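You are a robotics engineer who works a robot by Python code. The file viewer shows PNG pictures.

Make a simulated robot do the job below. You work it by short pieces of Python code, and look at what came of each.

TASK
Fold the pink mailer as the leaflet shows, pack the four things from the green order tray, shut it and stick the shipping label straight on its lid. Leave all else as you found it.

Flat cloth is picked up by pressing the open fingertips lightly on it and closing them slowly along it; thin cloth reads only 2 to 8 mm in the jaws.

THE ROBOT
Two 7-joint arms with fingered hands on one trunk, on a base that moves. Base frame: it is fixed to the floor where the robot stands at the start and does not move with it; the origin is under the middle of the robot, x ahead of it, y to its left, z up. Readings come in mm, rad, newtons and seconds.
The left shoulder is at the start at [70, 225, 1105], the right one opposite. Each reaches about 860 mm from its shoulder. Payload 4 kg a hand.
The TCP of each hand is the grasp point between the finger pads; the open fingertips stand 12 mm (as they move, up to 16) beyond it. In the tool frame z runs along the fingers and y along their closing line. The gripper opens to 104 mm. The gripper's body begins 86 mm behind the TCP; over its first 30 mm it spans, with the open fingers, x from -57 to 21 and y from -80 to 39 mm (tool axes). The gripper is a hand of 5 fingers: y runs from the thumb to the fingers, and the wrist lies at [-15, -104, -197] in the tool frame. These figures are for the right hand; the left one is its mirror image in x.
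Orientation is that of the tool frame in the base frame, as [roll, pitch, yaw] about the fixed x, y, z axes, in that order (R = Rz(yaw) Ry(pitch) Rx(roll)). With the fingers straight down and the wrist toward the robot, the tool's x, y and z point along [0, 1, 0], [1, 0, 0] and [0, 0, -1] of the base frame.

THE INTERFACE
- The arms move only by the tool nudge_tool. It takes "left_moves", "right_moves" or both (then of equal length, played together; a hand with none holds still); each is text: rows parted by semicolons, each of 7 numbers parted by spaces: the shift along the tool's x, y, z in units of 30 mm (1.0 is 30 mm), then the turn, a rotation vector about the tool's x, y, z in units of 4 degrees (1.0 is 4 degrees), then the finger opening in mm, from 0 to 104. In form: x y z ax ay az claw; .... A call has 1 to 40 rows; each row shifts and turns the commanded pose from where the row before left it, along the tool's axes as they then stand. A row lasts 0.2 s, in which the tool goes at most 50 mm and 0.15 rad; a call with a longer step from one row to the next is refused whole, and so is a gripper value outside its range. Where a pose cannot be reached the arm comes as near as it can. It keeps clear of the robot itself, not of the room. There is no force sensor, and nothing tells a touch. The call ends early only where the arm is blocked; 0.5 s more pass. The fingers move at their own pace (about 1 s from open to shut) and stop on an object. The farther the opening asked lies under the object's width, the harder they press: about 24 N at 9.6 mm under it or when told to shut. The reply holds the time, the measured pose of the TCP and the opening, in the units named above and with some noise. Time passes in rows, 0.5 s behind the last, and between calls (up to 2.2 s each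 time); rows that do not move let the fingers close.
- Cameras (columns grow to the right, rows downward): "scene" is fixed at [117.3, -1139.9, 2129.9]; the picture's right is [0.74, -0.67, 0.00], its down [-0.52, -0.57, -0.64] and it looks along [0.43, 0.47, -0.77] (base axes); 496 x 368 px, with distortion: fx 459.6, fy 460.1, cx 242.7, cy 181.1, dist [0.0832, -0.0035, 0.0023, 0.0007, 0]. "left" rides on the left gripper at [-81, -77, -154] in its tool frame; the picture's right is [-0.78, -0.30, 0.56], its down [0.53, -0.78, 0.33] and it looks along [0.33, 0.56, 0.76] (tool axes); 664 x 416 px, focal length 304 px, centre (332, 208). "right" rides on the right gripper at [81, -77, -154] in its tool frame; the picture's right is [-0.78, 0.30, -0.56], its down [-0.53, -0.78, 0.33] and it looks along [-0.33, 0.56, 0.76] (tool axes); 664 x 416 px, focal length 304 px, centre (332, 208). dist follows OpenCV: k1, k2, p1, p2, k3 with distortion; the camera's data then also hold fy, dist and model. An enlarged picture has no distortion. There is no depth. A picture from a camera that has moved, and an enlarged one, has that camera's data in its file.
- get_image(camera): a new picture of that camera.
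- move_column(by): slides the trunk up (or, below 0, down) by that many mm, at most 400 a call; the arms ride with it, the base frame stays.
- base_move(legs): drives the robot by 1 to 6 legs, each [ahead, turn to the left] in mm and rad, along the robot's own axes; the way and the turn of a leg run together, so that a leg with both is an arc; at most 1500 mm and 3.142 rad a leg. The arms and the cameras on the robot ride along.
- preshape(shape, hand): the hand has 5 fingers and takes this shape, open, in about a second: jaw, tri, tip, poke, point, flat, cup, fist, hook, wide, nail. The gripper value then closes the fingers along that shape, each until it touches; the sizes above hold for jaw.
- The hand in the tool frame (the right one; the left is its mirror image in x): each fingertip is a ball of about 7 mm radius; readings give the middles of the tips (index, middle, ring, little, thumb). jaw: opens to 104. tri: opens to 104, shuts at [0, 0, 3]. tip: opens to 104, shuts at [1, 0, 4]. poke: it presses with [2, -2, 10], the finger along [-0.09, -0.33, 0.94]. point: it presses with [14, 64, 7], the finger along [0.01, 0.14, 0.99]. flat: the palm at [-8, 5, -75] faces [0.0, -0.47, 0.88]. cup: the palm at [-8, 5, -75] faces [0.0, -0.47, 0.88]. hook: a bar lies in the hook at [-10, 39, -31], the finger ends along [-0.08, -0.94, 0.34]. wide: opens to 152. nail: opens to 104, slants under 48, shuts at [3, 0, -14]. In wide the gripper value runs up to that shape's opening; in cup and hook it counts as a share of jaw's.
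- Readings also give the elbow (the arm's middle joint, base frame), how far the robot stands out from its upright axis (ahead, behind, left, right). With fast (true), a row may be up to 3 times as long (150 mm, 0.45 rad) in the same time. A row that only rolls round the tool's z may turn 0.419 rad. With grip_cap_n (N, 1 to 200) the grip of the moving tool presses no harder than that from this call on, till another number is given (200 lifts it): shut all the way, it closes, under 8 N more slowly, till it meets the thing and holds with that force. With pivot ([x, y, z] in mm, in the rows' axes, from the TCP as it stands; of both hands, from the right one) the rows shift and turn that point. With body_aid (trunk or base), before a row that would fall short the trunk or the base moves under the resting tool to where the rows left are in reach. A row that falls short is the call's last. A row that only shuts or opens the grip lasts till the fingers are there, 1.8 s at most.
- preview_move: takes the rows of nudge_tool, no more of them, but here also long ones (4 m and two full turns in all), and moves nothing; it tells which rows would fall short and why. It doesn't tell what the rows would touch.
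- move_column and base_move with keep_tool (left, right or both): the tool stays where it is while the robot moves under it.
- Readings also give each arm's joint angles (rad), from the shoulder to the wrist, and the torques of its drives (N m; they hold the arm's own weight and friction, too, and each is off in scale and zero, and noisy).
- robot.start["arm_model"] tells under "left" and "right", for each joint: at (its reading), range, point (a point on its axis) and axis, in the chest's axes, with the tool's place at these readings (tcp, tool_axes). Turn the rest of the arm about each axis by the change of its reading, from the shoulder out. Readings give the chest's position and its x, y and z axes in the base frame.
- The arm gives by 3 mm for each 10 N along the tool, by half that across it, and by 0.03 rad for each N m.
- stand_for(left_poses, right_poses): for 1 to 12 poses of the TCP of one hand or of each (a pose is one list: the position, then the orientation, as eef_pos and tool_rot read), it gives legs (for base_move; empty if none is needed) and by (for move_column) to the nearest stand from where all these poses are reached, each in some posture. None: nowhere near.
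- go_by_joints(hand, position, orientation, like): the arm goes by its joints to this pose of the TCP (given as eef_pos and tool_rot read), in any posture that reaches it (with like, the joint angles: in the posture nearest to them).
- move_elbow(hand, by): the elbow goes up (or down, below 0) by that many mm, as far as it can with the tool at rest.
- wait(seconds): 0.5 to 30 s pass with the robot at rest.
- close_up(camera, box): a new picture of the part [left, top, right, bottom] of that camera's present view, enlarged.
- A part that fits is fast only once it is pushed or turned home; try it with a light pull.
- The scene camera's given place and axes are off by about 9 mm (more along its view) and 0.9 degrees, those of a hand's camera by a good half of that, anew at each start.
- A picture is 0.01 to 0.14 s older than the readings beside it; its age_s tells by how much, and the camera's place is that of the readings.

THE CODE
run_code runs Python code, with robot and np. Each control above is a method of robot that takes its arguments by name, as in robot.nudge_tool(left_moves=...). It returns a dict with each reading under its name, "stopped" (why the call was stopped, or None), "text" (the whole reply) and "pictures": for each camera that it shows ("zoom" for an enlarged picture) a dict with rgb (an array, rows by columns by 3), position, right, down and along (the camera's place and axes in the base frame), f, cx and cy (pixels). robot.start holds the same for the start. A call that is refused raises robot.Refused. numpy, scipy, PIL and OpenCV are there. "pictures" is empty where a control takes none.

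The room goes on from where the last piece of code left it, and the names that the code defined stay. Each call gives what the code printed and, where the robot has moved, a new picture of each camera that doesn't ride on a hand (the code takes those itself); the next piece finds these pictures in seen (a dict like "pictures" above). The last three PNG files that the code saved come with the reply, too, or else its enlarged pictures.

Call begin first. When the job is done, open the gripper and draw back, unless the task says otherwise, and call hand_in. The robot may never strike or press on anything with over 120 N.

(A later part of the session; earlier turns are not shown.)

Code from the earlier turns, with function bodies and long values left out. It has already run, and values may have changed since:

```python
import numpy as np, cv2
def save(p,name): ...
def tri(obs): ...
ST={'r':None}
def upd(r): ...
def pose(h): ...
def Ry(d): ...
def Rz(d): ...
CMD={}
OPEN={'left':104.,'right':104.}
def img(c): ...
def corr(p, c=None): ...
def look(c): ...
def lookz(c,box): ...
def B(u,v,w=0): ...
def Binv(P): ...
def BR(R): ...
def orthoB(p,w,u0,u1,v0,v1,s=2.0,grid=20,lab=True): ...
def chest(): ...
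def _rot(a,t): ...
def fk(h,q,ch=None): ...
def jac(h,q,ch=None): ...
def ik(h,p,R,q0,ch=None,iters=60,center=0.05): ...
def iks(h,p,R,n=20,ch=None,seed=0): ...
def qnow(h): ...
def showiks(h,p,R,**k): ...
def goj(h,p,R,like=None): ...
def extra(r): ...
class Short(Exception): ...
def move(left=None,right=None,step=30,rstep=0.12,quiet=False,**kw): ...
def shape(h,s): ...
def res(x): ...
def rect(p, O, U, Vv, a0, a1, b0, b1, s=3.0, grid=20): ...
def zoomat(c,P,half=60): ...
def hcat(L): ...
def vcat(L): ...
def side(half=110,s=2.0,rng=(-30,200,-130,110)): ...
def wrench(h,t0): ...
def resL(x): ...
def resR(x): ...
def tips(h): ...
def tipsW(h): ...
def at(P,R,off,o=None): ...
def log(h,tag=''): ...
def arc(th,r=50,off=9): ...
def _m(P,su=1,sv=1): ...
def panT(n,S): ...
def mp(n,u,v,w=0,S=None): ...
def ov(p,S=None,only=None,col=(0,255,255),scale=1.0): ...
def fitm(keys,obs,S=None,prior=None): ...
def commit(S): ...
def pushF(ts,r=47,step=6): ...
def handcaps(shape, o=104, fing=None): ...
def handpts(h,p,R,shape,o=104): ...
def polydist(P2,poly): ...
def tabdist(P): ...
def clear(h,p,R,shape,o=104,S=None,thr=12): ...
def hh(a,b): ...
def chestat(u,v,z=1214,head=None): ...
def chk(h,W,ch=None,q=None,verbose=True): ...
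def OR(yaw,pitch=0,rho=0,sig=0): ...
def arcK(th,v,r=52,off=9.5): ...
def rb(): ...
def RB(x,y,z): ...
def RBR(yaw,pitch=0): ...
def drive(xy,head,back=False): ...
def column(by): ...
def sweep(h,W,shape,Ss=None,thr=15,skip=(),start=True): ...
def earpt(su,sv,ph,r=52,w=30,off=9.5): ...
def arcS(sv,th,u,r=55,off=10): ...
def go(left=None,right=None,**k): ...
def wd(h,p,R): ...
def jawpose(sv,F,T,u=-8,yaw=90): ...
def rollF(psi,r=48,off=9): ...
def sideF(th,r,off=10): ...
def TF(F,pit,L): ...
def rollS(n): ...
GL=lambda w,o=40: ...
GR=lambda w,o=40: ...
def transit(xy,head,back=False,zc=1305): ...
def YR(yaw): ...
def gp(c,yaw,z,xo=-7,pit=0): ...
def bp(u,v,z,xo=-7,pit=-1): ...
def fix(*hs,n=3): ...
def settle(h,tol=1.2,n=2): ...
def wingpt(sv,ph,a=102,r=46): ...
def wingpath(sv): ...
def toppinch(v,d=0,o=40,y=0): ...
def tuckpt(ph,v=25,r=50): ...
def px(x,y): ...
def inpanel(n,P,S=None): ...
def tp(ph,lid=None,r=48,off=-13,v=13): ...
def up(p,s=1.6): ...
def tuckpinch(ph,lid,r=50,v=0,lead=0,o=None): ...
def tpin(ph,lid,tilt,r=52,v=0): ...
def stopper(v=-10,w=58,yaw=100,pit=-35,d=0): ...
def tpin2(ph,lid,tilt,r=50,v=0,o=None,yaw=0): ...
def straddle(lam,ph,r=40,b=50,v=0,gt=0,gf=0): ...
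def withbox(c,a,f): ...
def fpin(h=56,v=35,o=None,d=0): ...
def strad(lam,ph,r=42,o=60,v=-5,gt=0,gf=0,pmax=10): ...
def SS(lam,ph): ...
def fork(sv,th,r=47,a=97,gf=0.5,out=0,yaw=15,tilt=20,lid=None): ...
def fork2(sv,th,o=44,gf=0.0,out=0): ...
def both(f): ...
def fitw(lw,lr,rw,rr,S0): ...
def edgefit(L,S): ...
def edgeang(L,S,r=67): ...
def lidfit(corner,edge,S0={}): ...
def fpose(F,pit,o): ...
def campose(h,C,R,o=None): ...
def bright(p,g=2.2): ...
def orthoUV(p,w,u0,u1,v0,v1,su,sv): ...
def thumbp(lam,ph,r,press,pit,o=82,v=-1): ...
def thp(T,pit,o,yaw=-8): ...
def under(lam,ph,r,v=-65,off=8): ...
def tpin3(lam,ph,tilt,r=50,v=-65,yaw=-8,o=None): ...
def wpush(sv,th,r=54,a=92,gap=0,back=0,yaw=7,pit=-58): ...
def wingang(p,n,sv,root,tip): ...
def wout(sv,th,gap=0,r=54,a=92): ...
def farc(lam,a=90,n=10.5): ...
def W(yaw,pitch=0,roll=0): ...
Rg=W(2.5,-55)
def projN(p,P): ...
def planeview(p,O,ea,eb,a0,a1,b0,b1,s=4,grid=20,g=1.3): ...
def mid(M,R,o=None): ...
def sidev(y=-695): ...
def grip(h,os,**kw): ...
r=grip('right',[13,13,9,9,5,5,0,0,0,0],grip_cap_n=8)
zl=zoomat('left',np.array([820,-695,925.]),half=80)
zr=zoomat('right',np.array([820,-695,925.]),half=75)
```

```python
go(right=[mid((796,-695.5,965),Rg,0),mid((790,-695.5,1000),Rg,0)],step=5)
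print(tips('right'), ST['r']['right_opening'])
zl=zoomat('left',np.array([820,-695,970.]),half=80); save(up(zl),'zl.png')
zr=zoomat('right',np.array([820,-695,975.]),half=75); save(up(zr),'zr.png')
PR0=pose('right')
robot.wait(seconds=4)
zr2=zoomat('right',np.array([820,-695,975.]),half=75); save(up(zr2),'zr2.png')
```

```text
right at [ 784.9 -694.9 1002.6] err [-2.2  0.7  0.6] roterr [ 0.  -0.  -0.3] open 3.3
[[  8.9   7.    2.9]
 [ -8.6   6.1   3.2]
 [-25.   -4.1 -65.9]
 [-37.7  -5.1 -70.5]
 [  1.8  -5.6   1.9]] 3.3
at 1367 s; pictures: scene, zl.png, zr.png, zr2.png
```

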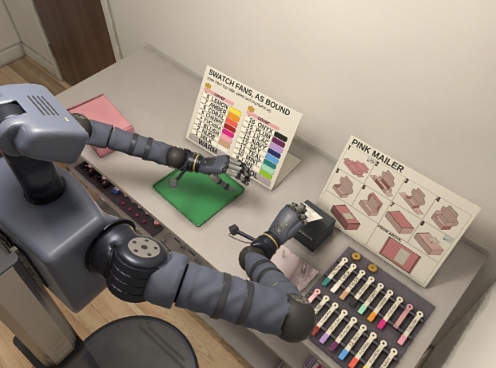

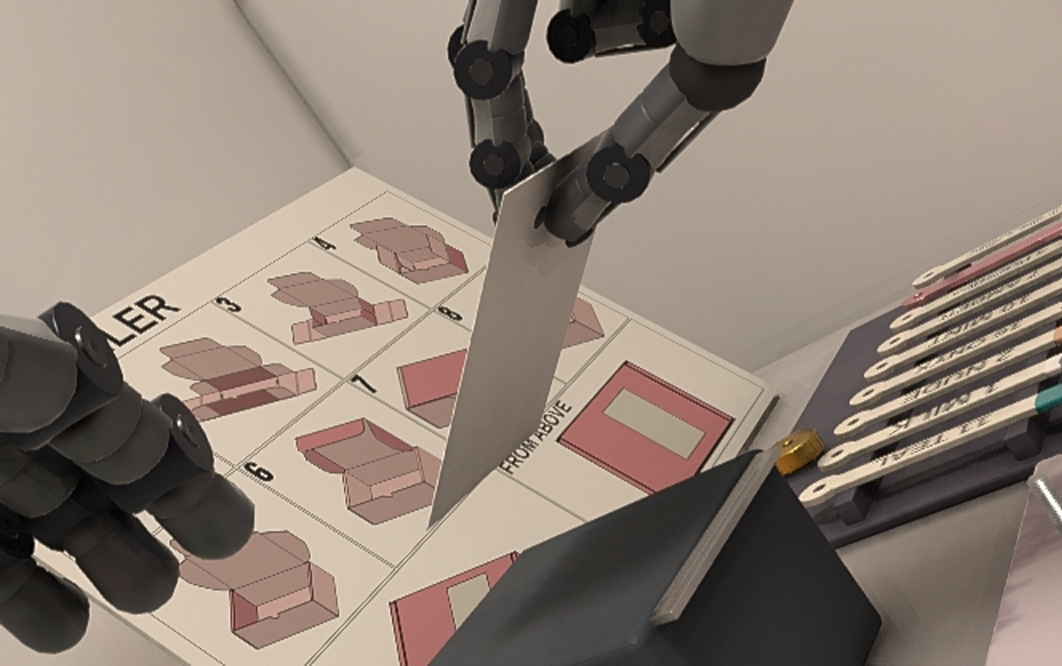

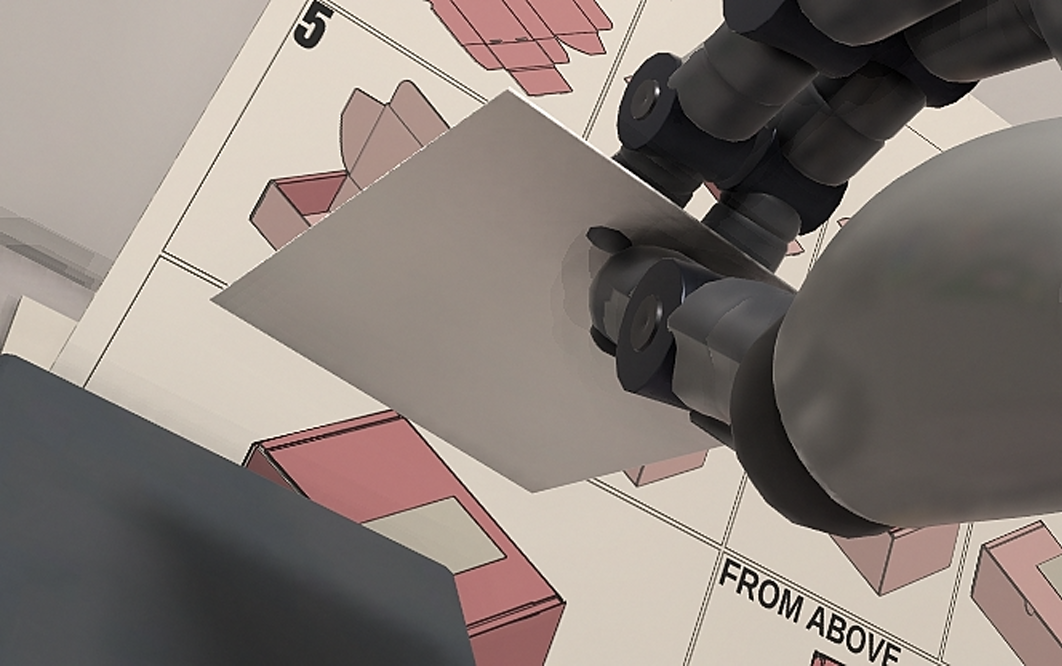

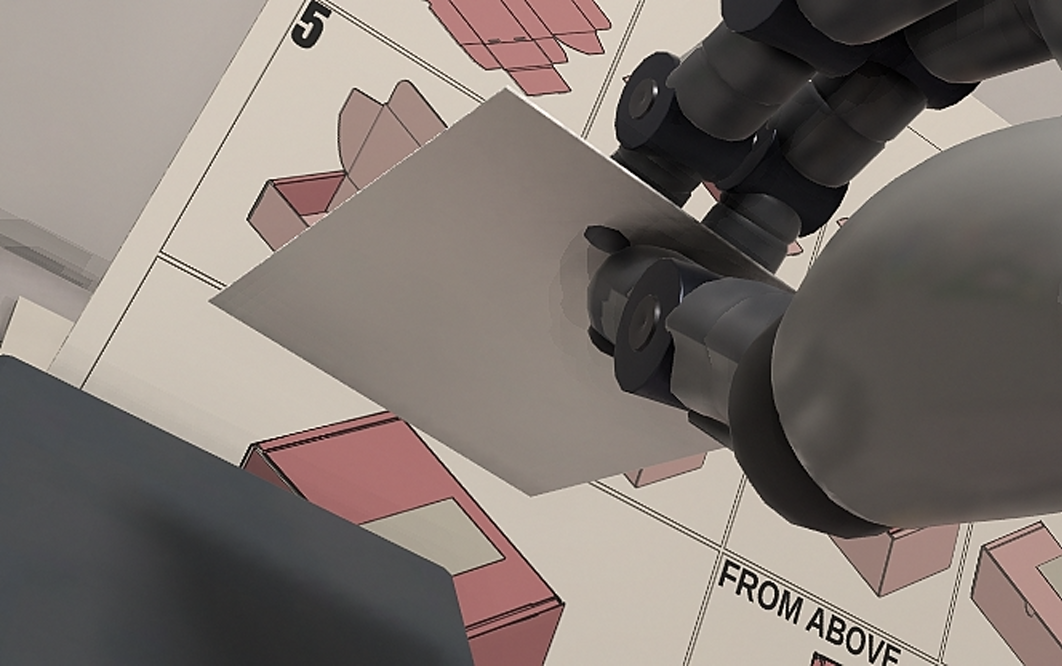

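```python
from scipy.optimize import least_squares
from scipy.spatial.transform import Rotation as Rot
LL,LW=113.0,76.0
LC={'nL':np.array([-LL/2,LW/2,0]),'nR':np.array([-LL/2,-LW/2,0]),'fL':np.array([LL/2,LW/2,0]),'fR':np.array([LL/2,-LW/2,0])}
def fitlabel(obs,c0,R0):
    def f(x):
        R=Rot.from_rotvec(x[3:]).as_matrix()@R0
        return np.concatenate([(np.array(projN(p,x[:3]+R@LC[k]))-np.array(uv))/p['f']*300 for p,k,uv in obs])
    s=least_squares(f,np.r_[c0,0,0,0]); R=Rot.from_rotvec(s.x[3:]).as_matrix()@R0
    print('res',np.round(s.fun,2)); return s.x[:3],R
print(tri([(zr,*px(509,90)),(zl,*px(505,192))]),tri([(zr,*px(211,299)),(zl,*px(429,529))]))
c,R=fitlabel([(zr,'nL',px(509,90)),(zr,'fL',px(211,299)),(zr,'fR',px(533,493)),(zl,'nL',px(505,192)),(zl,'fL',px(429,529))],np.array([820,-695,975.]),Ry(38))
print(c,Rot.from_matrix(R).as_euler('ZYX',degrees=True))
Pt,Rt=PR0
LT=(Rt.T@(c-Pt),Rt.T@R)
for k_ in LC: print(k_,LT[0]+LT[1]@LC[k_])
```

```text
(array([ 775.6, -658.1, 1010.4]), [0.4, 0.4]) (array([ 864.2, -654.8,  939.8]), [0.2, 0.2])
res [ 0.2 -0.2 -0.3 -0.1  0.3  0.1  0.4  0.5 -0.2 -0. ]
[ 820.3 -694.3  973.5] [ 2.4 38.5  3. ]
nL [ 37.    1.7 -10.7]
nR [-38.9  -2.  -10.7]
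fL [ 37.4  -5.2 102.1]
fR [-38.5  -8.9 102.1]
at 1367 s; pictures: none, as the robot has not moved
```

```python
import dis
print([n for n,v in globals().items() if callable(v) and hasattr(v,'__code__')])
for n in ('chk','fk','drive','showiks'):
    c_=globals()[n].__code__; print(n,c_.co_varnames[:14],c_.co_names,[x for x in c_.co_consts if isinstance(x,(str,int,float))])
print({k:v for k,v in ST['r'].items() if 'chest' in k or 'base' in k or 'stand' in k})
try: print(chest())
except Exception as e: print(e)
```

```text
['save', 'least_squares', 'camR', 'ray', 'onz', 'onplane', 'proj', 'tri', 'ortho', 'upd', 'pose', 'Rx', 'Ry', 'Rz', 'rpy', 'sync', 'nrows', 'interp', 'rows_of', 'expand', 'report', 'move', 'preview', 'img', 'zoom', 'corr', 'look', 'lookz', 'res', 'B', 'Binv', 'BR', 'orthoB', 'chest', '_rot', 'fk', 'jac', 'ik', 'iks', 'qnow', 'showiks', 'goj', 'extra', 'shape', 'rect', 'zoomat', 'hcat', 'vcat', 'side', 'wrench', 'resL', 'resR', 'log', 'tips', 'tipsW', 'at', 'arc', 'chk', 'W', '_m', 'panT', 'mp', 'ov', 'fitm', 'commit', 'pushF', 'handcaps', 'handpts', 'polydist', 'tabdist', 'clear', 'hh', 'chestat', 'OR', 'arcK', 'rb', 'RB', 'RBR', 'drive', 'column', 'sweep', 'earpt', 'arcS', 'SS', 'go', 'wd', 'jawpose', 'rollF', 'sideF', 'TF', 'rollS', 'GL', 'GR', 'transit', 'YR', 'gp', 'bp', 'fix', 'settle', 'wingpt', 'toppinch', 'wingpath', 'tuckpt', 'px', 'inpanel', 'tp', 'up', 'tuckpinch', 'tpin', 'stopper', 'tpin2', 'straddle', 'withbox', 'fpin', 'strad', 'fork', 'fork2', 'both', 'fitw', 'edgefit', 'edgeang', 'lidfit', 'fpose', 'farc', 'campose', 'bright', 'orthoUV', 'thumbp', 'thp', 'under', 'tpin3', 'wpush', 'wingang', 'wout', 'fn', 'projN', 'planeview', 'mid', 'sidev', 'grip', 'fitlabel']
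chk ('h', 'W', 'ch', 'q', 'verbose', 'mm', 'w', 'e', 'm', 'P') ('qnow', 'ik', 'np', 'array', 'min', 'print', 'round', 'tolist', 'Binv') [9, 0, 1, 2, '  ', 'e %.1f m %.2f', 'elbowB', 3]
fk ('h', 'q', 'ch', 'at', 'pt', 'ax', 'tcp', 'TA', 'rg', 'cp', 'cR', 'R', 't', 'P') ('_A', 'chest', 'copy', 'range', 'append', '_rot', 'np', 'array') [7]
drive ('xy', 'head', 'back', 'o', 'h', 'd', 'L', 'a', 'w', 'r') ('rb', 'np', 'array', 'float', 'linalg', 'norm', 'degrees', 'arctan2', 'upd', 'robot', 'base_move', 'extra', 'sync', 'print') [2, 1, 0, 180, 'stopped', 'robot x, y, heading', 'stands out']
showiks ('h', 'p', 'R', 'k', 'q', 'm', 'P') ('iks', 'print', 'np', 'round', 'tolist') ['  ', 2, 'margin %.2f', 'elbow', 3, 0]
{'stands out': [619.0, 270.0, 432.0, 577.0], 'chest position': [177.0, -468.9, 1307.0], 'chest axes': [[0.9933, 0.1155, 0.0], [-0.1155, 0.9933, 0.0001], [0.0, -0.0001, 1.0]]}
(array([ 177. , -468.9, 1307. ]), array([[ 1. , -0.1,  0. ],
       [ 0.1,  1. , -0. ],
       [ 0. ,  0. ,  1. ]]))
at 1367 s; pictures: none, as the robot has not moved
```

```python
def CH(x,y,hd,z): return (np.array([x,y,z],float),Rz(hd))
RWs=[mid(B(-20,-20,200),OR(0,-50)),mid(B(-22,-20,134),OR(0,-55)),mid(B(-43,-20,88),OR(0,-55)),mid(B(-90,-20,88),OR(0,-55))]
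oFl=np.array([8,105,-20.])
LWs=[at(B(42,-20,200),OR(-80,-10),oFl),at(B(42,-20,82),OR(-80,-10),oFl),at(B(-30,-20,78),OR(-80,-10),oFl)]
for st in [(135,134.5,5.3,1305),(120,260,-3,1305),(100,200,0,1280),(100,300,-10,1280),(60,220,0,1250)]:
    print(st)
    for h,Ws,q0 in (('right',RWs,np.array([0.7,0.8,-1.0,1.9,0.9,-1.1,0.3])),('left',LWs,np.array([0.7,0.8,-1.0,1.9,0.9,-1.1,0.3]))):
        try: chk(h,Ws,ch=CH(*st),q=q0)
        except Exception as e: print('err',e)
print(qnow('right'),qnow('left'))
```

```text
(135, 134.5, 5.3, 1305)
   [0.06, 0.11, -1.01, 2.01, -1.28, -1.29, 1.16] e 0.0 m 0.51 elbowB [-338. -315.  155.]
   [0.02, 0.14, -1.03, 1.78, -1.49, -1.24, 1.48] e 0.0 m 0.54 elbowB [-350. -328.  155.]
   [-0.02, 0.13, -1.06, 1.65, -1.58, -1.26, 1.64] e 0.0 m 0.54 elbowB [-364. -328.  154.]
   [-0.12, 0.13, -1.09, 1.68, -1.67, -1.3, 1.64] e 0.0 m 0.53 elbowB [-397. -332.  155.]
   [0.92, 0.61, -1.02, 1.51, 1.7, -1.15, -0.99] e 0.0 m 0.86 elbowB [-269.  356.  321.]
   [0.74, 0.49, -0.99, 1.26, 1.64, -1.07, -1.25] e 0.0 m 0.90 elbowB [-280.  319.  271.]
   [0.59, 0.65, -0.97, 1.56, 1.58, -1.0, -1.14] e 0.0 m 0.95 elbowB [-338.  354.  263.]
(120, 260, -3, 1305)
   [0.06, 0.36, -0.89, 2.15, -1.05, -1.11, 1.19] e 0.0 m 0.36 elbowB [-393. -294.  171.]
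   [-0.01, 0.36, -0.91, 1.92, -1.37, -1.01, 1.54] e 0.0 m 0.60 elbowB [-416. -295.  169.]
   [-0.04, 0.37, -0.96, 1.8, -1.5, -1.04, 1.71] e 0.0 m 0.72 elbowB [-427. -296.  169.]
   [-0.13, 0.4, -1.02, 1.86, -1.58, -1.11, 1.72] e 0.0 m 0.65 elbowB [-454. -306.  174.]
   [0.92, 0.54, -1.06, 1.55, 1.53, -1.02, -0.73] e 0.0 m 0.94 elbowB [-222.  422.  314.]
   [0.75, 0.44, -1.05, 1.31, 1.51, -0.92, -1.0] e 0.0 m 0.84 elbowB [-244.  391.  265.]
   [0.62, 0.57, -1.07, 1.6, 1.38, -0.84, -0.83] e 0.0 m 0.91 elbowB [-286.  428.  255.]
(100, 200, 0, 1280)
   [0.16, 0.22, -0.94, 2.09, -1.06, -1.22, 1.09] e 0.0 m 0.42 elbowB [-363. -298.  139.]
   [0.08, 0.25, -0.97, 1.88, -1.32, -1.11, 1.42] e 0.0 m 0.63 elbowB [-388. -310.  136.]
   [0.03, 0.25, -1.0, 1.77, -1.45, -1.12, 1.58] e 0.0 m 0.65 elbowB [-406. -313.  135.]
   [-0.07, 0.26, -1.04, 1.84, -1.54, -1.16, 1.58] e 0.0 m 0.66 elbowB [-440. -319.  135.]
   [0.98, 0.56, -1.02, 1.47, 1.65, -1.12, -0.86] e 0.0 m 0.88 elbowB [-251.  383.  306.]
   [0.8, 0.46, -1.0, 1.25, 1.6, -1.03, -1.12] e 0.0 m 0.86 elbowB [-269.  352.  255.]
   [0.66, 0.62, -1.0, 1.57, 1.51, -0.96, -0.96] e 0.0 m 0.94 elbowB [-318.  392.  245.]
(100, 300, -10, 1280)
   [0.21, 0.38, -0.89, 2.14, -0.85, -1.04, 1.11] e 0.0 m 0.38 elbowB [-414. -275.  155.]
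   [0.1, 0.37, -0.9, 1.93, -1.22, -0.89, 1.45] e 0.0 m 0.59 elbowB [-447. -272.  148.]
   [0.04, 0.38, -0.95, 1.83, -1.38, -0.9, 1.64] e 0.0 m 0.68 elbowB [-465. -273.  147.]
   [-0.05, 0.43, -0.99, 1.92, -1.45, -0.96, 1.65] e 0.0 m 0.60 elbowB [-494. -286.  152.]
   [0.94, 0.6, -1.02, 1.58, 1.5, -1.02, -0.62] e 0.0 m 0.93 elbowB [-203.  440.  301.]
   [0.77, 0.51, -1.02, 1.37, 1.48, -0.89, -0.87] e 0.0 m 0.91 elbowB [-227.  416.  252.]
   [0.65, 0.63, -1.05, 1.66, 1.33, -0.82, -0.67] e 0.0 m 0.85 elbowB [-262.  453.  244.]
(60, 220, 0, 1250)
   [0.29, 0.25, -0.87, 2.09, -0.89, -1.23, 1.03] e 0.0 m 0.42 elbowB [-364. -290.  122.]
   [0.18, 0.27, -0.91, 1.91, -1.17, -1.08, 1.34] e 0.0 m 0.60 elbowB [-398. -301.  114.]
   [0.11, 0.28, -0.94, 1.83, -1.31, -1.07, 1.49] e 0.0 m 0.68 elbowB [-421. -305.  110.]
   [-0.01, 0.29, -0.96, 1.91, -1.4, -1.1, 1.48] e 0.0 m 0.60 elbowB [-457. -311.  107.]
   [1.09, 0.44, -1.02, 1.29, 1.68, -1.18, -0.89] e 0.0 m 0.83 elbowB [-260.  367.  297.]
   [0.92, 0.36, -1.0, 1.09, 1.63, -1.09, -1.13] e 0.0 m 0.76 elbowB [-276.  339.  246.]
   [0.78, 0.53, -1.02, 1.46, 1.54, -1.01, -0.95] e 0.0 m 0.93 elbowB [-323.  386.  228.]
[ 1.   1.1 -1.9  1.9 -0.9 -1.2  2.2] [ 1.   0.5 -1.5  1.4  0.5  0.4  0.5]
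at 1367 s; pictures: none, as the robot has not moved
```

```python
go(right=[mid((770,-690,1050),Rg,0),(RB(540,-220,1090),RBR(10,-42),0)],step=15,rstep=0.06)
go(left=[((680,-330,1080),W(-30,-25)),(RB(470,220,1170),RBR(-15))])
def labcheck(name='zr.png'):
    P,R=pose('right'); z=zoomat('right',P+R@np.array([0,-3,40.]),half=65); im=up(z)
    for k_ in LC:
        u,v=projN(z,P+R@(LT[0]+LT[1]@LC[k_])); cv2.circle(im,(int((u+.5)*1.6),int((v+.5)*1.6)),5,(255,0,0),1)
    save(im,name); return z
z=labcheck(); print(tips('right')[[0,1,4]],qnow('right'),qnow('left'))
```

```text
right at [ 735.5 -624.  1090.2] err [-0.4  2.1  0.2] roterr [-0.2 -0.2 -0.3] open 3.3
left at [ 618.8 -196.4 1169.1] err [ 1.3  0.2 -0.9] roterr [0.1 0.1 0. ] open 58.8
[[  8.9   7.    2.9]
 [-10.2   6.2   3.5]
 [ -0.2  -4.5   1.5]] [ 1.3  1.2 -1.9  2.3 -0.4 -1.   1.8] [ 1.2  1.1 -0.9  2.3  1.2 -1.5  0.8]
at 1373 s; pictures: scene, zr.png
```

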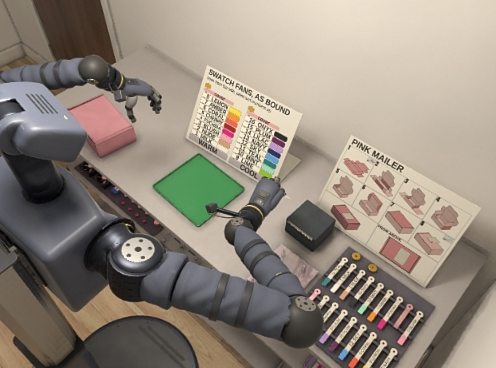

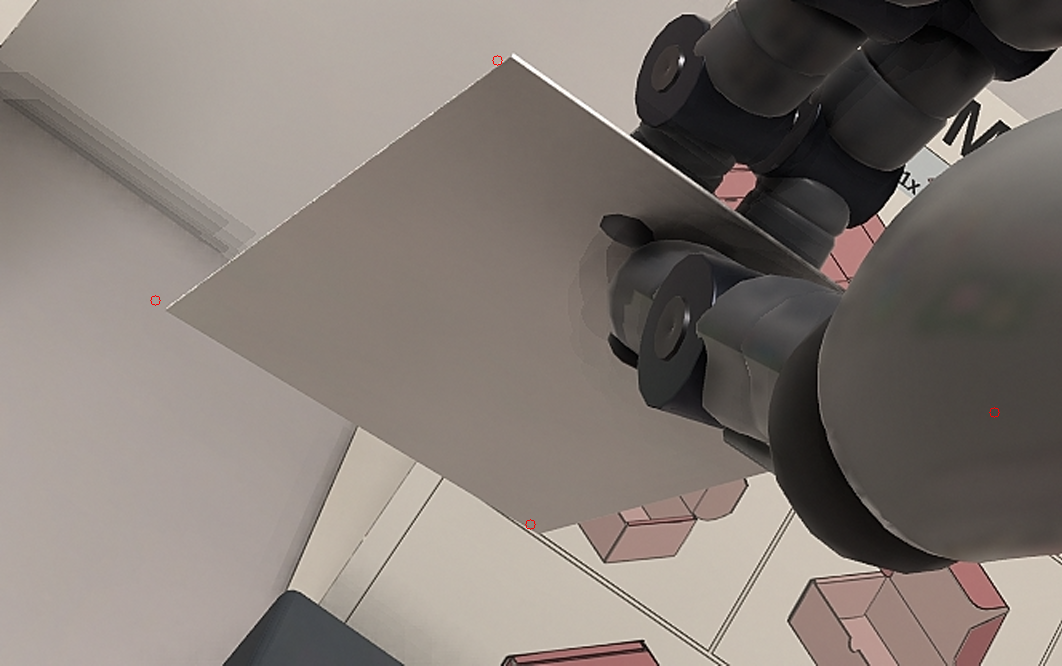

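```python
drive((70,-479),6.5,back=True)
z=labcheck('zr0.png')
drive((100,220),0)
z=labcheck(); print(tips('right')[[0,1,4]],ST['r']['chest position'])
pl=look('left'); save(up(pl),'l.png')
```

```text
None [68.9, -482.2, 0.114] [562.0, 270.0, 588.0, 596.0]
None [96.7, 224.9, 0.003] [561.0, 270.0, 588.0, 596.0]
[[ 8.1  6.   2.1]
 [-8.5  5.7  2.6]
 [ 1.6 -4.7  0.9]] [92.2, 224.7, 1309.6]
at 1386 s; pictures: scene, zr0.png, zr.png, l.png
```

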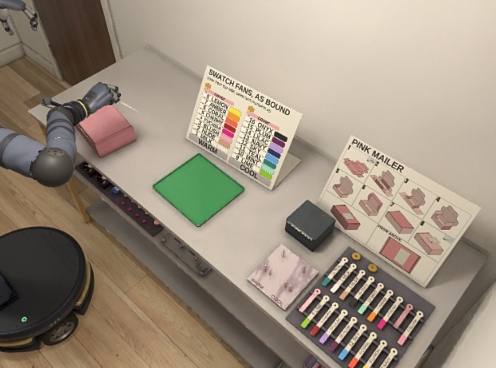

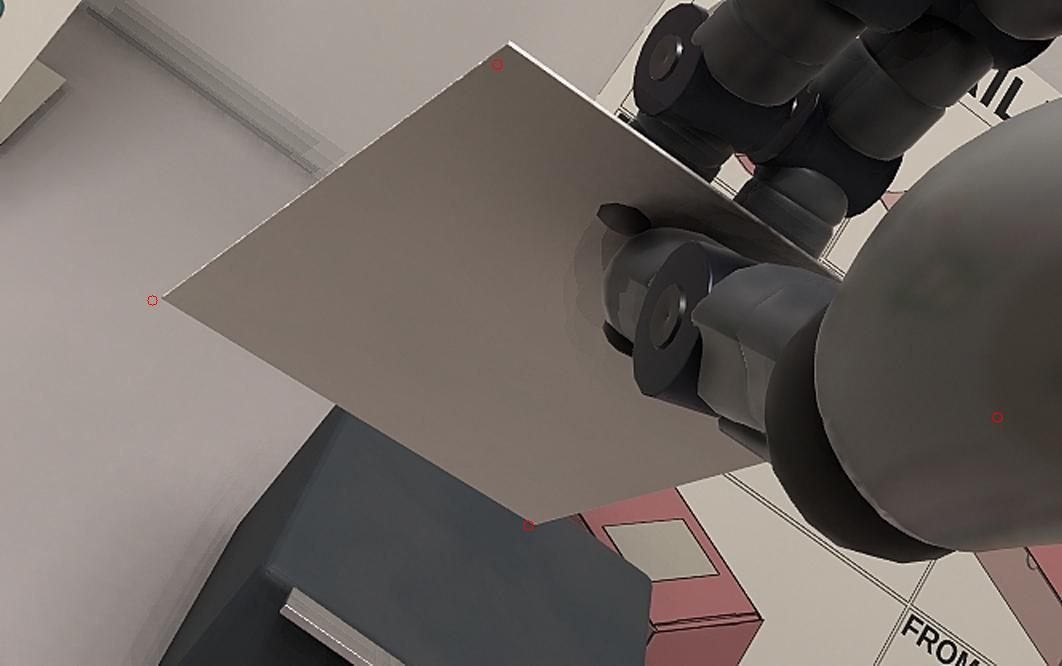

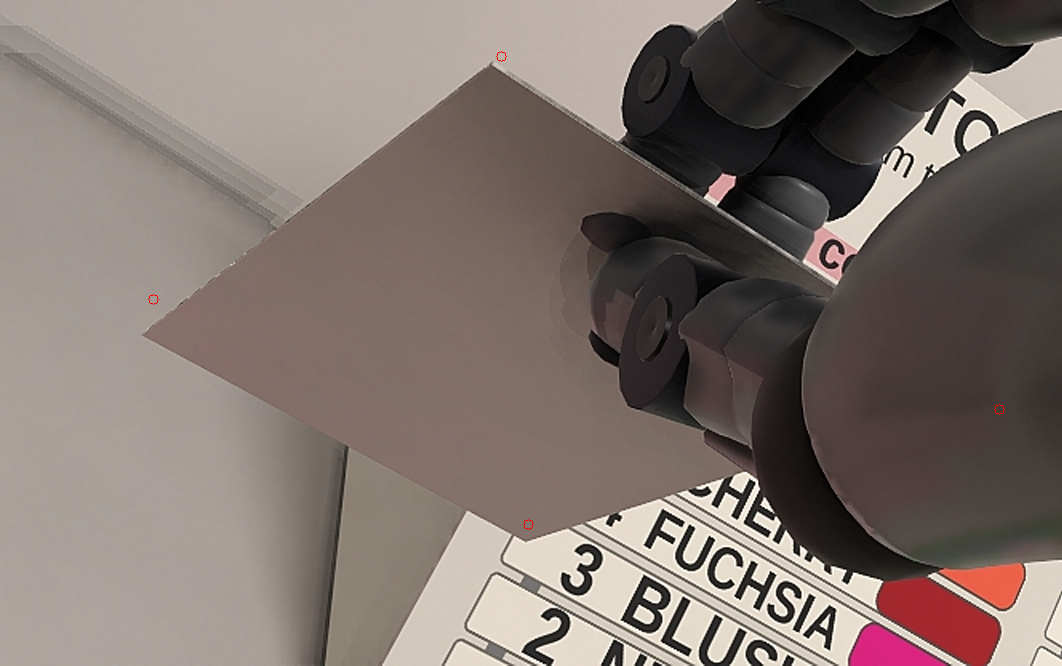

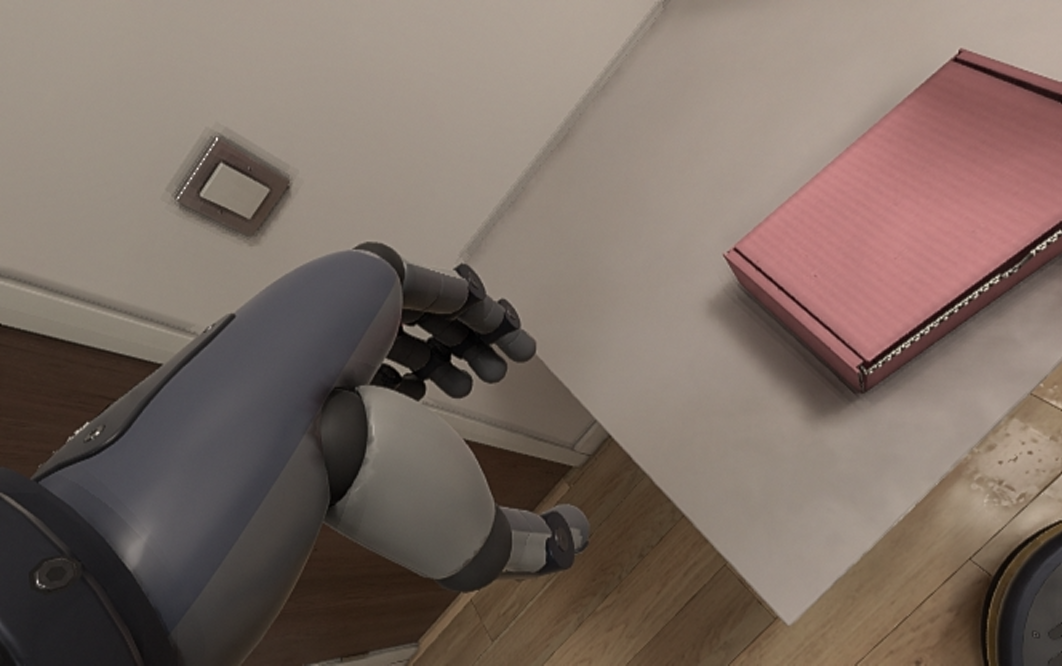

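```python
shape('left','flat'); print(tips('left'), OPEN, ST['r']['left_opening'])
go(left=[(np.array([600,430,1130.]),W(-45,-5)),at(B(50,60,200),OR(-80,-10),oFl)])
pA=look('left'); save(ov(pA,scale=1.6) if False else up(pA),'l.png')
print(tips('left'),[np.round(Binv(t)) for t in tipsW('left')])
```

```text
left flat 95.8 [[-10.5, 93.2, -20.1], [10.7, 105.1, -17.0], [32.3, 90.7, -17.3], [54.2, 71.9, -33.4], [-45.3, 52.8, -46.9]]
[[-10.5  93.2 -20.1]
 [ 10.7 105.1 -17. ]
 [ 32.3  90.7 -17.3]
 [ 54.2  71.9 -33.4]
 [-45.3  52.8 -46.9]] {'left': 104.0, 'right': 0.0} 95.8
left at [665.8 333.1 984. ] err [-0.9 -0.1  0.2] roterr [-0.1 -0.1 -0.1] open 0.0
[[-11.4  93.6 -22. ]
 [ 10.9 103.  -16.6]
 [ 33.4  98.3 -23.9]
 [ 55.3  76.4 -36.9]
 [-40.6  55.7 -47.2]] [array([ 28.,  68., 200.]), array([ 51.,  62., 197.]), array([ 73.,  71., 203.]), array([ 90.,  99., 212.]), array([ -8., 104., 218.])]
at 1390 s; pictures: scene, l.png
```

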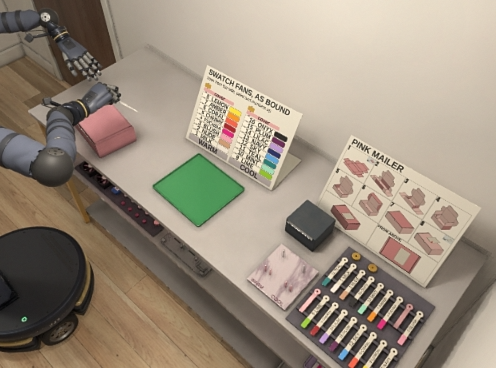

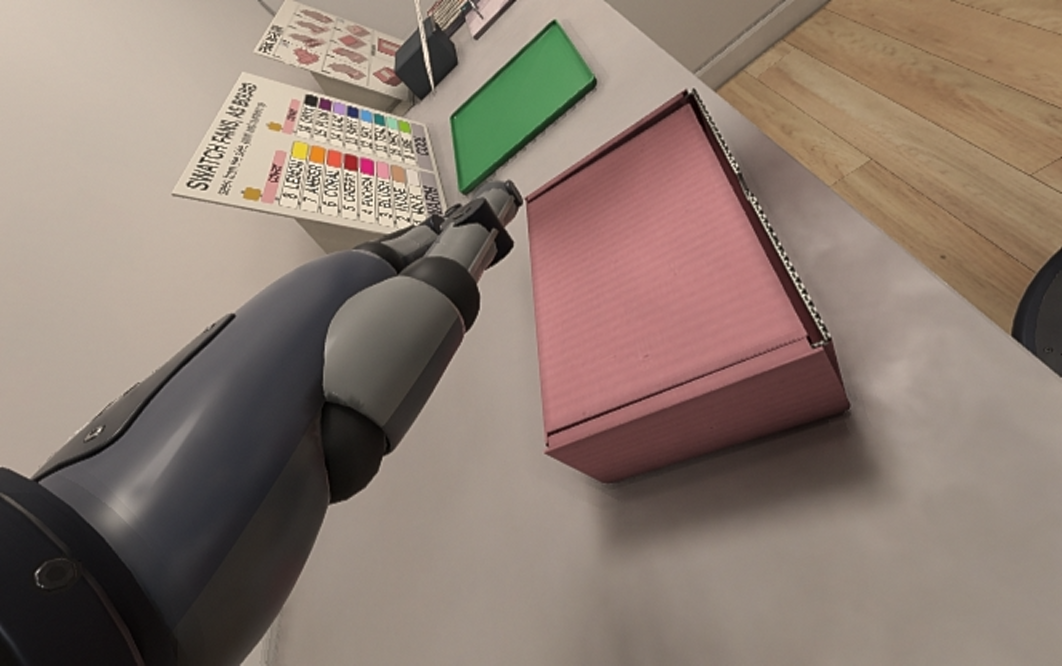

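```python
zA=zoomat('left',B(0,0,70),half=125)
def mark(p,pts,s=1.6,im=None,col=(0,255,255)):
    im=up(p,s) if im is None else im
    for P in pts:
        u,v=projN(p,P); cv2.circle(im,(int((u+.5)*s),int((v+.5)*s)),4,col,1)
    return im
def boxpts(): return [mp('lid',300,s*110,-3) for s in (1,-1)]+[mp('F',-149.5,s*118,-1.5) for s in (1,-1)]+[mp('oL',78,196,-3),mp('oR',78,-196,-3)]+[mp('base',a,123,-2) for a in (78,-78)]
print([np.round(Binv(x),1) for x in boxpts()])
save(mark(zA,boxpts()),'zA.png')
go(left=[at(B(90,30,260),OR(-50,5),oFl)])
pB=look('left'); zB=zoomat('left',B(0,0,70),half=125); save(mark(zB,boxpts()),'zB.png')
```

```text
[array([-74.5, 110. ,  67.7]), array([ -74.5, -110. ,   67.7]), array([-81.3, 118. ,  71.6]), array([ -81.3, -118. ,   71.6]), array([ 78. , 123.2,  74.2]), array([  78. , -124.6,   74.2]), array([ 78., 123.,  -2.]), array([-78., 123.,  -2.])]
left at [ 654.4  283.5 1070.2] err [ 2.1 -0.2 -0.7] roterr [ 0.2 -0.3  0.3] open 0.0
at 1392 s; pictures: scene, zA.png, zB.png
```

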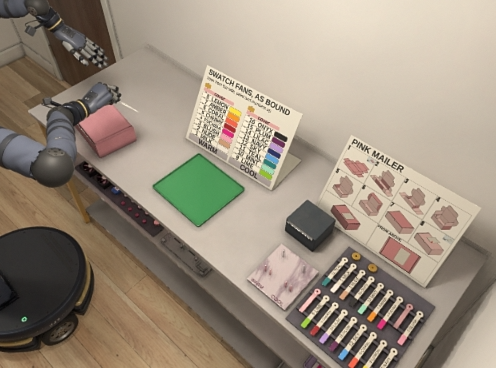

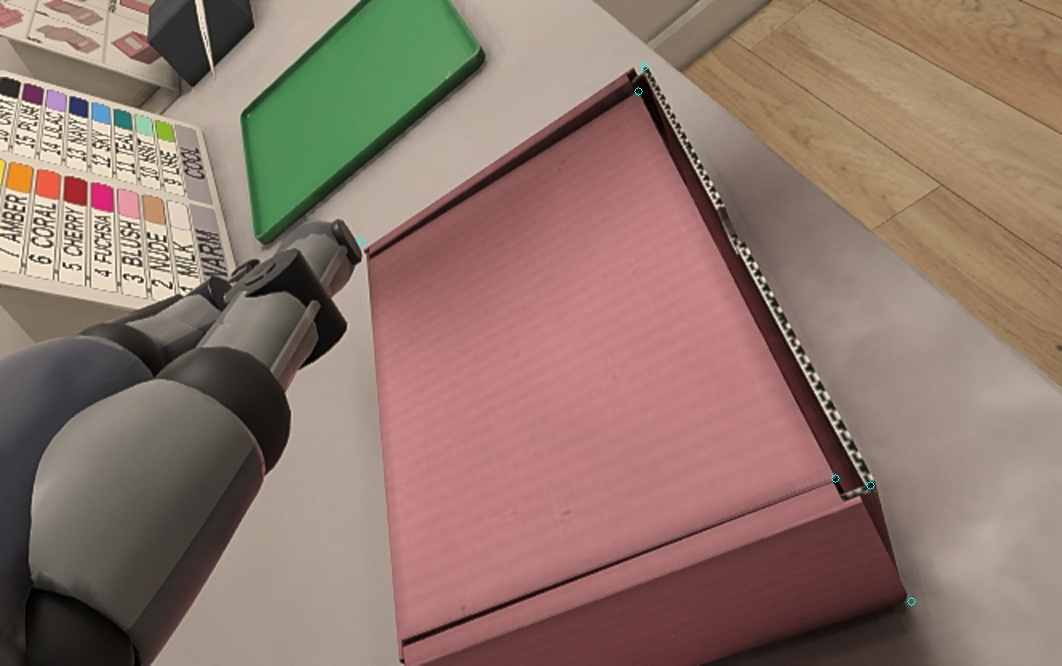

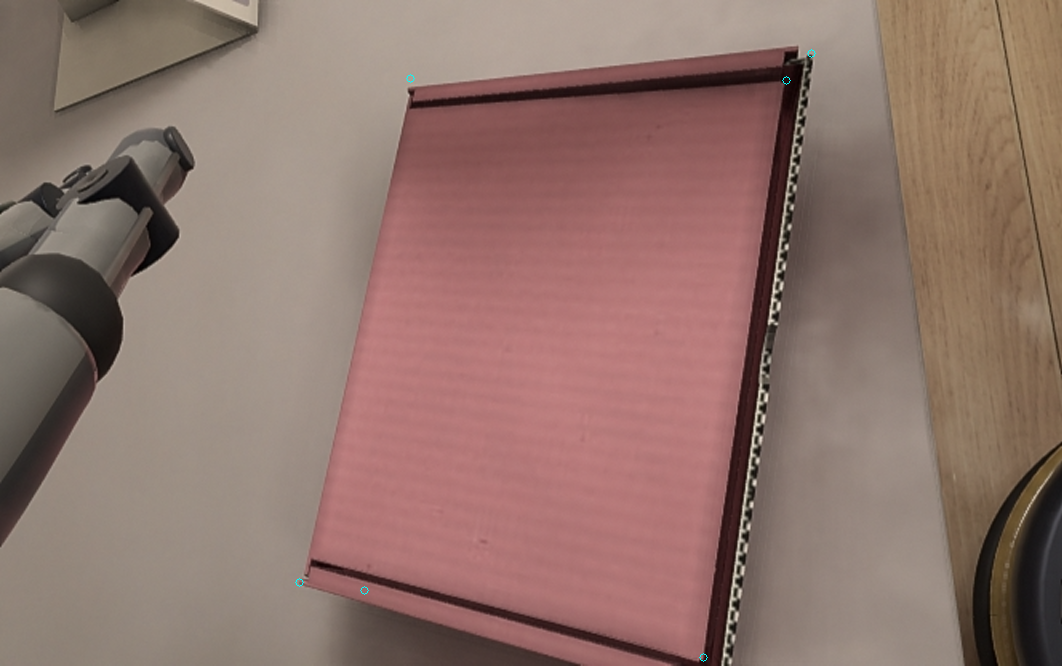

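```python
cs={'rR':((370,258),(412,109)),'fR':((641,96),(782,82)),'fL':((835,480),(704,655)),'rL':((402,640),(313,560))}
LP={}
for k_,(a,b) in cs.items():
    P,e=tri([(zA,*px(*a)),(zB,*px(*b))]); LP[k_]=P; print(k_,P,np.round(Binv(P),1),e)
cen=np.mean(list(LP.values()),0)
eu=(LP['rR']+LP['rL']-LP['fR']-LP['fL'])/2; ev=(LP['rL']+LP['fL']-LP['rR']-LP['fR'])/2
print(cen,Binv(cen),np.linalg.norm(eu),np.linalg.norm(ev),np.degrees(np.arctan2(eu[1],eu[0])),np.degrees(np.arctan2(-ev[0],ev[1])),np.degrees(np.arcsin(eu[2]/np.linalg.norm(eu))))
o1=orthoB(zB,69,-100,100,-140,140,s=3.0,grid=20); save(o1,'o1.png')
```

```text
rR [688.1  64.9 895.5] [  73.6 -107.7   73.8] [0.1, 0.1]
fR [540.8  75.5 884.6] [ -74.  -112.2   62.9] [0.7, 0.7]
fL [563.1 296.  887.2] [-74.5 109.4  65.5] [0.2, 0.2]
rL [710.6 283.7 896.4] [ 73.5 112.3  74.7] [0.1, 0.1]
[625.7 180.  890.9] [-0.3  0.5 69.2] 148.16807157182157 220.791094126898 -4.460013081852917 -5.83129502100713 3.8868539629671086
at 1392 s; pictures: o1.png
```

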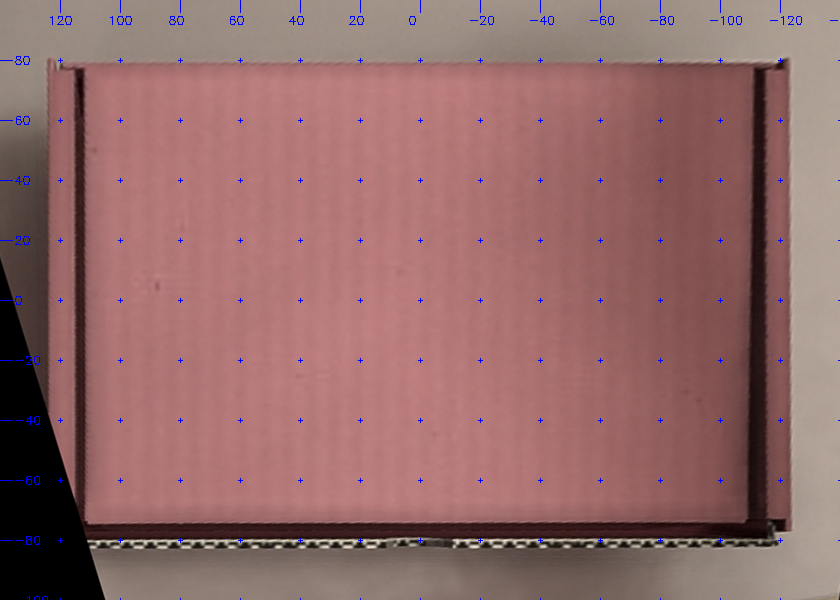

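```python
oFl=np.array([10.9,103,-16.6])
RL=OR(-80,-10,rho=5)
print([np.round(RL@(t-oFl),1) for t in tips('left')])
go(left=[at(B(50,40,130),RL,oFl),at(B(50,40,92),RL,oFl)],step=15)
t0=tips('left').copy()
for w in (88,85,83,81,80,79,78,77,76):
    move(left=[at(B(50,40,w),RL,oFl)],quiet=True)
    P,R=pose('left'); t=tips('left')
    print(w,'rigid tip',np.round(Binv(P+R@oFl),1),'defl',np.round(t[1]-t0[1],1),np.round(t[0]-t0[0],1),'tipW',np.round(Binv(tipsW('left')[1]),1))
    if np.linalg.norm(t[1]-t0[1])>1.5: break
```

```text
[array([-22.6,   8.5,   5.7]), array([0., 0., 0.]), array([22.5,  7.4,  4.5]), array([43.8, 32. , 11.1]), array([-53. ,  47.9,  27. ])]
left at [659.7 312.6 882.7] err [0.7 0.6 0.7] roterr [ 0.1 -0.2  0.2] open 0.0
88 rigid tip [50.5 41.7 87.9] defl [0. 0. 0.] [0. 0. 0.] tipW [51.2 39.6 87.5]
85 rigid tip [51.9 41.8 85.9] defl [0. 0. 0.] [0. 0. 0.] tipW [52.6 39.7 85.5]
83 rigid tip [50.9 41.1 82.5] defl [0. 0. 0.] [-0.8 -0.2 -1.3] tipW [51.7 39.  82.1]
81 rigid tip [51.4 40.3 81.2] defl [0. 0. 0.] [-1.1  1.5 -1.8] tipW [52.2 38.3 80.8]
80 rigid tip [51.7 40.6 81.3] defl [0. 0. 0.] [-0.3 -0.7  0.4] tipW [52.4 38.5 80.9]
79 rigid tip [51.5 39.3 78.9] defl [-0.5 -1.  -1.4] [-0.3 -0.8  0.5] tipW [51.7 38.4 79.8]
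at 1399 s; pictures: scene
```

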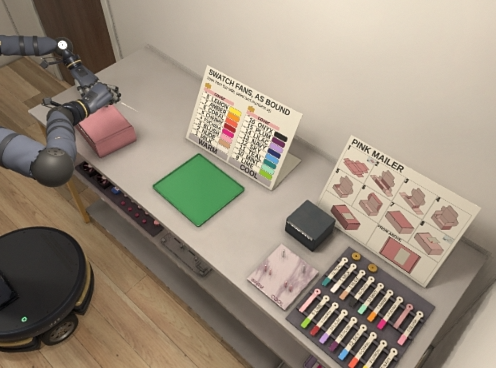

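```python
def tq(h): return np.array(ST['r'][h+'_torques']) if h+'_torques' in ST['r'] else None
print([k for k in ST['r'] if k not in('text','pictures')])
for w in (77.5,76,74.5,73):
    move(left=[at(B(50,40,w),RL,oFl)],quiet=True)
    P,R=pose('left'); t=tips('left')
    print(w,'rigid tip',np.round(Binv(P+R@oFl),1),'defl',np.round(t[1]-t0[1],1),np.round(t[0]-t0[0],1),np.round(t[2]-t0[2],1),'tipW',np.round(Binv(tipsW('left')[1]),1)); log('left')
zt=zoomat('left',B(30,20,75),half=90); save(up(zt),'zt.png')
move(left=[at(B(50,40,95),RL,oFl)],quiet=True); log('left'); print(tips('left')-t0)
```

```text
['stopped', 'clock', 'left_eef_pos', 'left_tool_rot', 'left_opening', 'left_shape', 'left_fingertips', 'left_joint angles', 'left_joint torques', 'left_elbow', 'right_eef_pos', 'right_tool_rot', 'right_opening', 'right_shape', 'right_fingertips', 'right_joint angles', 'right_joint torques', 'right_elbow', "left joints allow a turn about the tool's z of", 'trunk travel left (down, up)', 'robot x, y, heading', 'stands out', 'chest position', 'chest axes']
77.5 rigid tip [51.7 40.  78.9] defl [ 0.2 -0.7 -2.8] [-0.3 -0.8  0.5] [0. 0. 0.] tipW [52.6 39.1 81.2]
 left err [ 1.5 -0.2  1.5] rot [ 0.1 -0.2  0.2] tq [15.41, 1.28, 5.4, 5.48, 0.8, 0.34, 0.17] open 0.0
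76 rigid tip [51.7 40.4 77.1] defl [-0.7  2.1 -6.5] [-0.3 -0.8  0.5] [0. 0. 0.] tipW [52.5 37.2 83.5]
 left err [1.6 0.2 1.3] rot [ 0.1 -0.2  0.2] tq [15.64, 1.38, 5.53, 6.07, 0.89, 0.3, 0.09] open 0.0
74.5 rigid tip [50.6 39.9 78.9] defl [-1.3 -0.4 -1.4] [-0.3 -0.8  0.5] [0. 0. 0.] tipW [50.  38.2 79.9]
 left err [ 0.8 -0.3  3.9] rot [-0.2 -0.4  0. ] tq [13.76, 2.38, 4.1, 4.66, 0.15, 0.11, 0.04] open 0.0
73 rigid tip [51.6 40.4 74.8] defl [-0.8  2.5 -5.6] [-0.3 -0.8  0.5] [-0.7  0.6 -0.8] tipW [52.3 36.7 80.3]
 left err [1.6 0.1 1.5] rot [-0.1 -0.2  0.1] tq [15.22, 0.84, 4.62, 5.43, 0.57, 0.4, 0.14] open 0.0
 left err [ 0.2  0.8 -0. ] rot [ 0.2 -0.2  0.1] tq [15.77, 0.25, 5.79, 5.89, 1.07, 0.39, -0.07] open 0.0
[[-0.3 -0.8  0.5]
 [-0.6  0.6 -3.8]
 [-0.4 -0.6  0.3]
 [ 0.   0.   0. ]
 [ 0.   0.   0. ]]
at 1402 s; pictures: scene, zt.png
```

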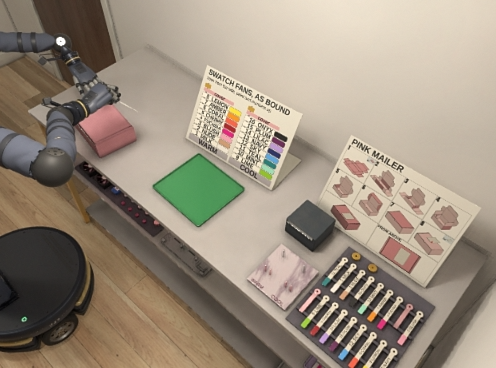

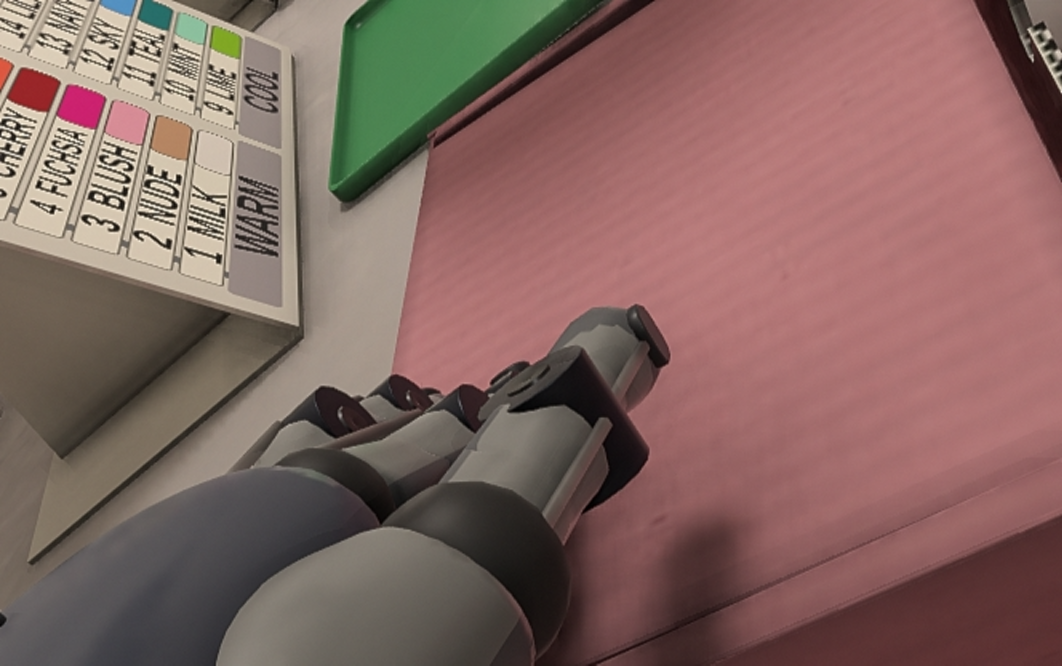

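```python
go(left=[at(B(70,70,150),OR(-75,-5),oFl),at(B(105,55,235),OR(-55,5),oFl)])
go(right=[mid(B(-22,-40,240),OR(0,-50),0),mid(B(-22,-20,175),OR(0,-55),0)],step=15,rstep=0.06)
zl=zoomat('left',B(10,-20,120),half=105); save(up(zl),'zl.png')
zr=labcheck(); PR1=pose('right'); print(tips('right')[[0,1,4]],qnow('right'))
```

```text
left at [ 676.5  310.5 1047.4] err [ 0.6  1.4 -1.7] roterr [ 0.4 -0.4  0.2] open 0.0
right at [601.  162.3 997.5] err [ 1.8  0.1 -1.2] roterr [-0.1  0.   0. ] open 0.1
[[ 8.2  5.4  2.9]
 [-8.7  5.   2.5]
 [ 0.1 -5.6  2.2]] [ 0.8  0.5 -1.8  1.9 -0.8 -1.8  1.8]
at 1408 s; pictures: scene, zl.png, zr.png
```

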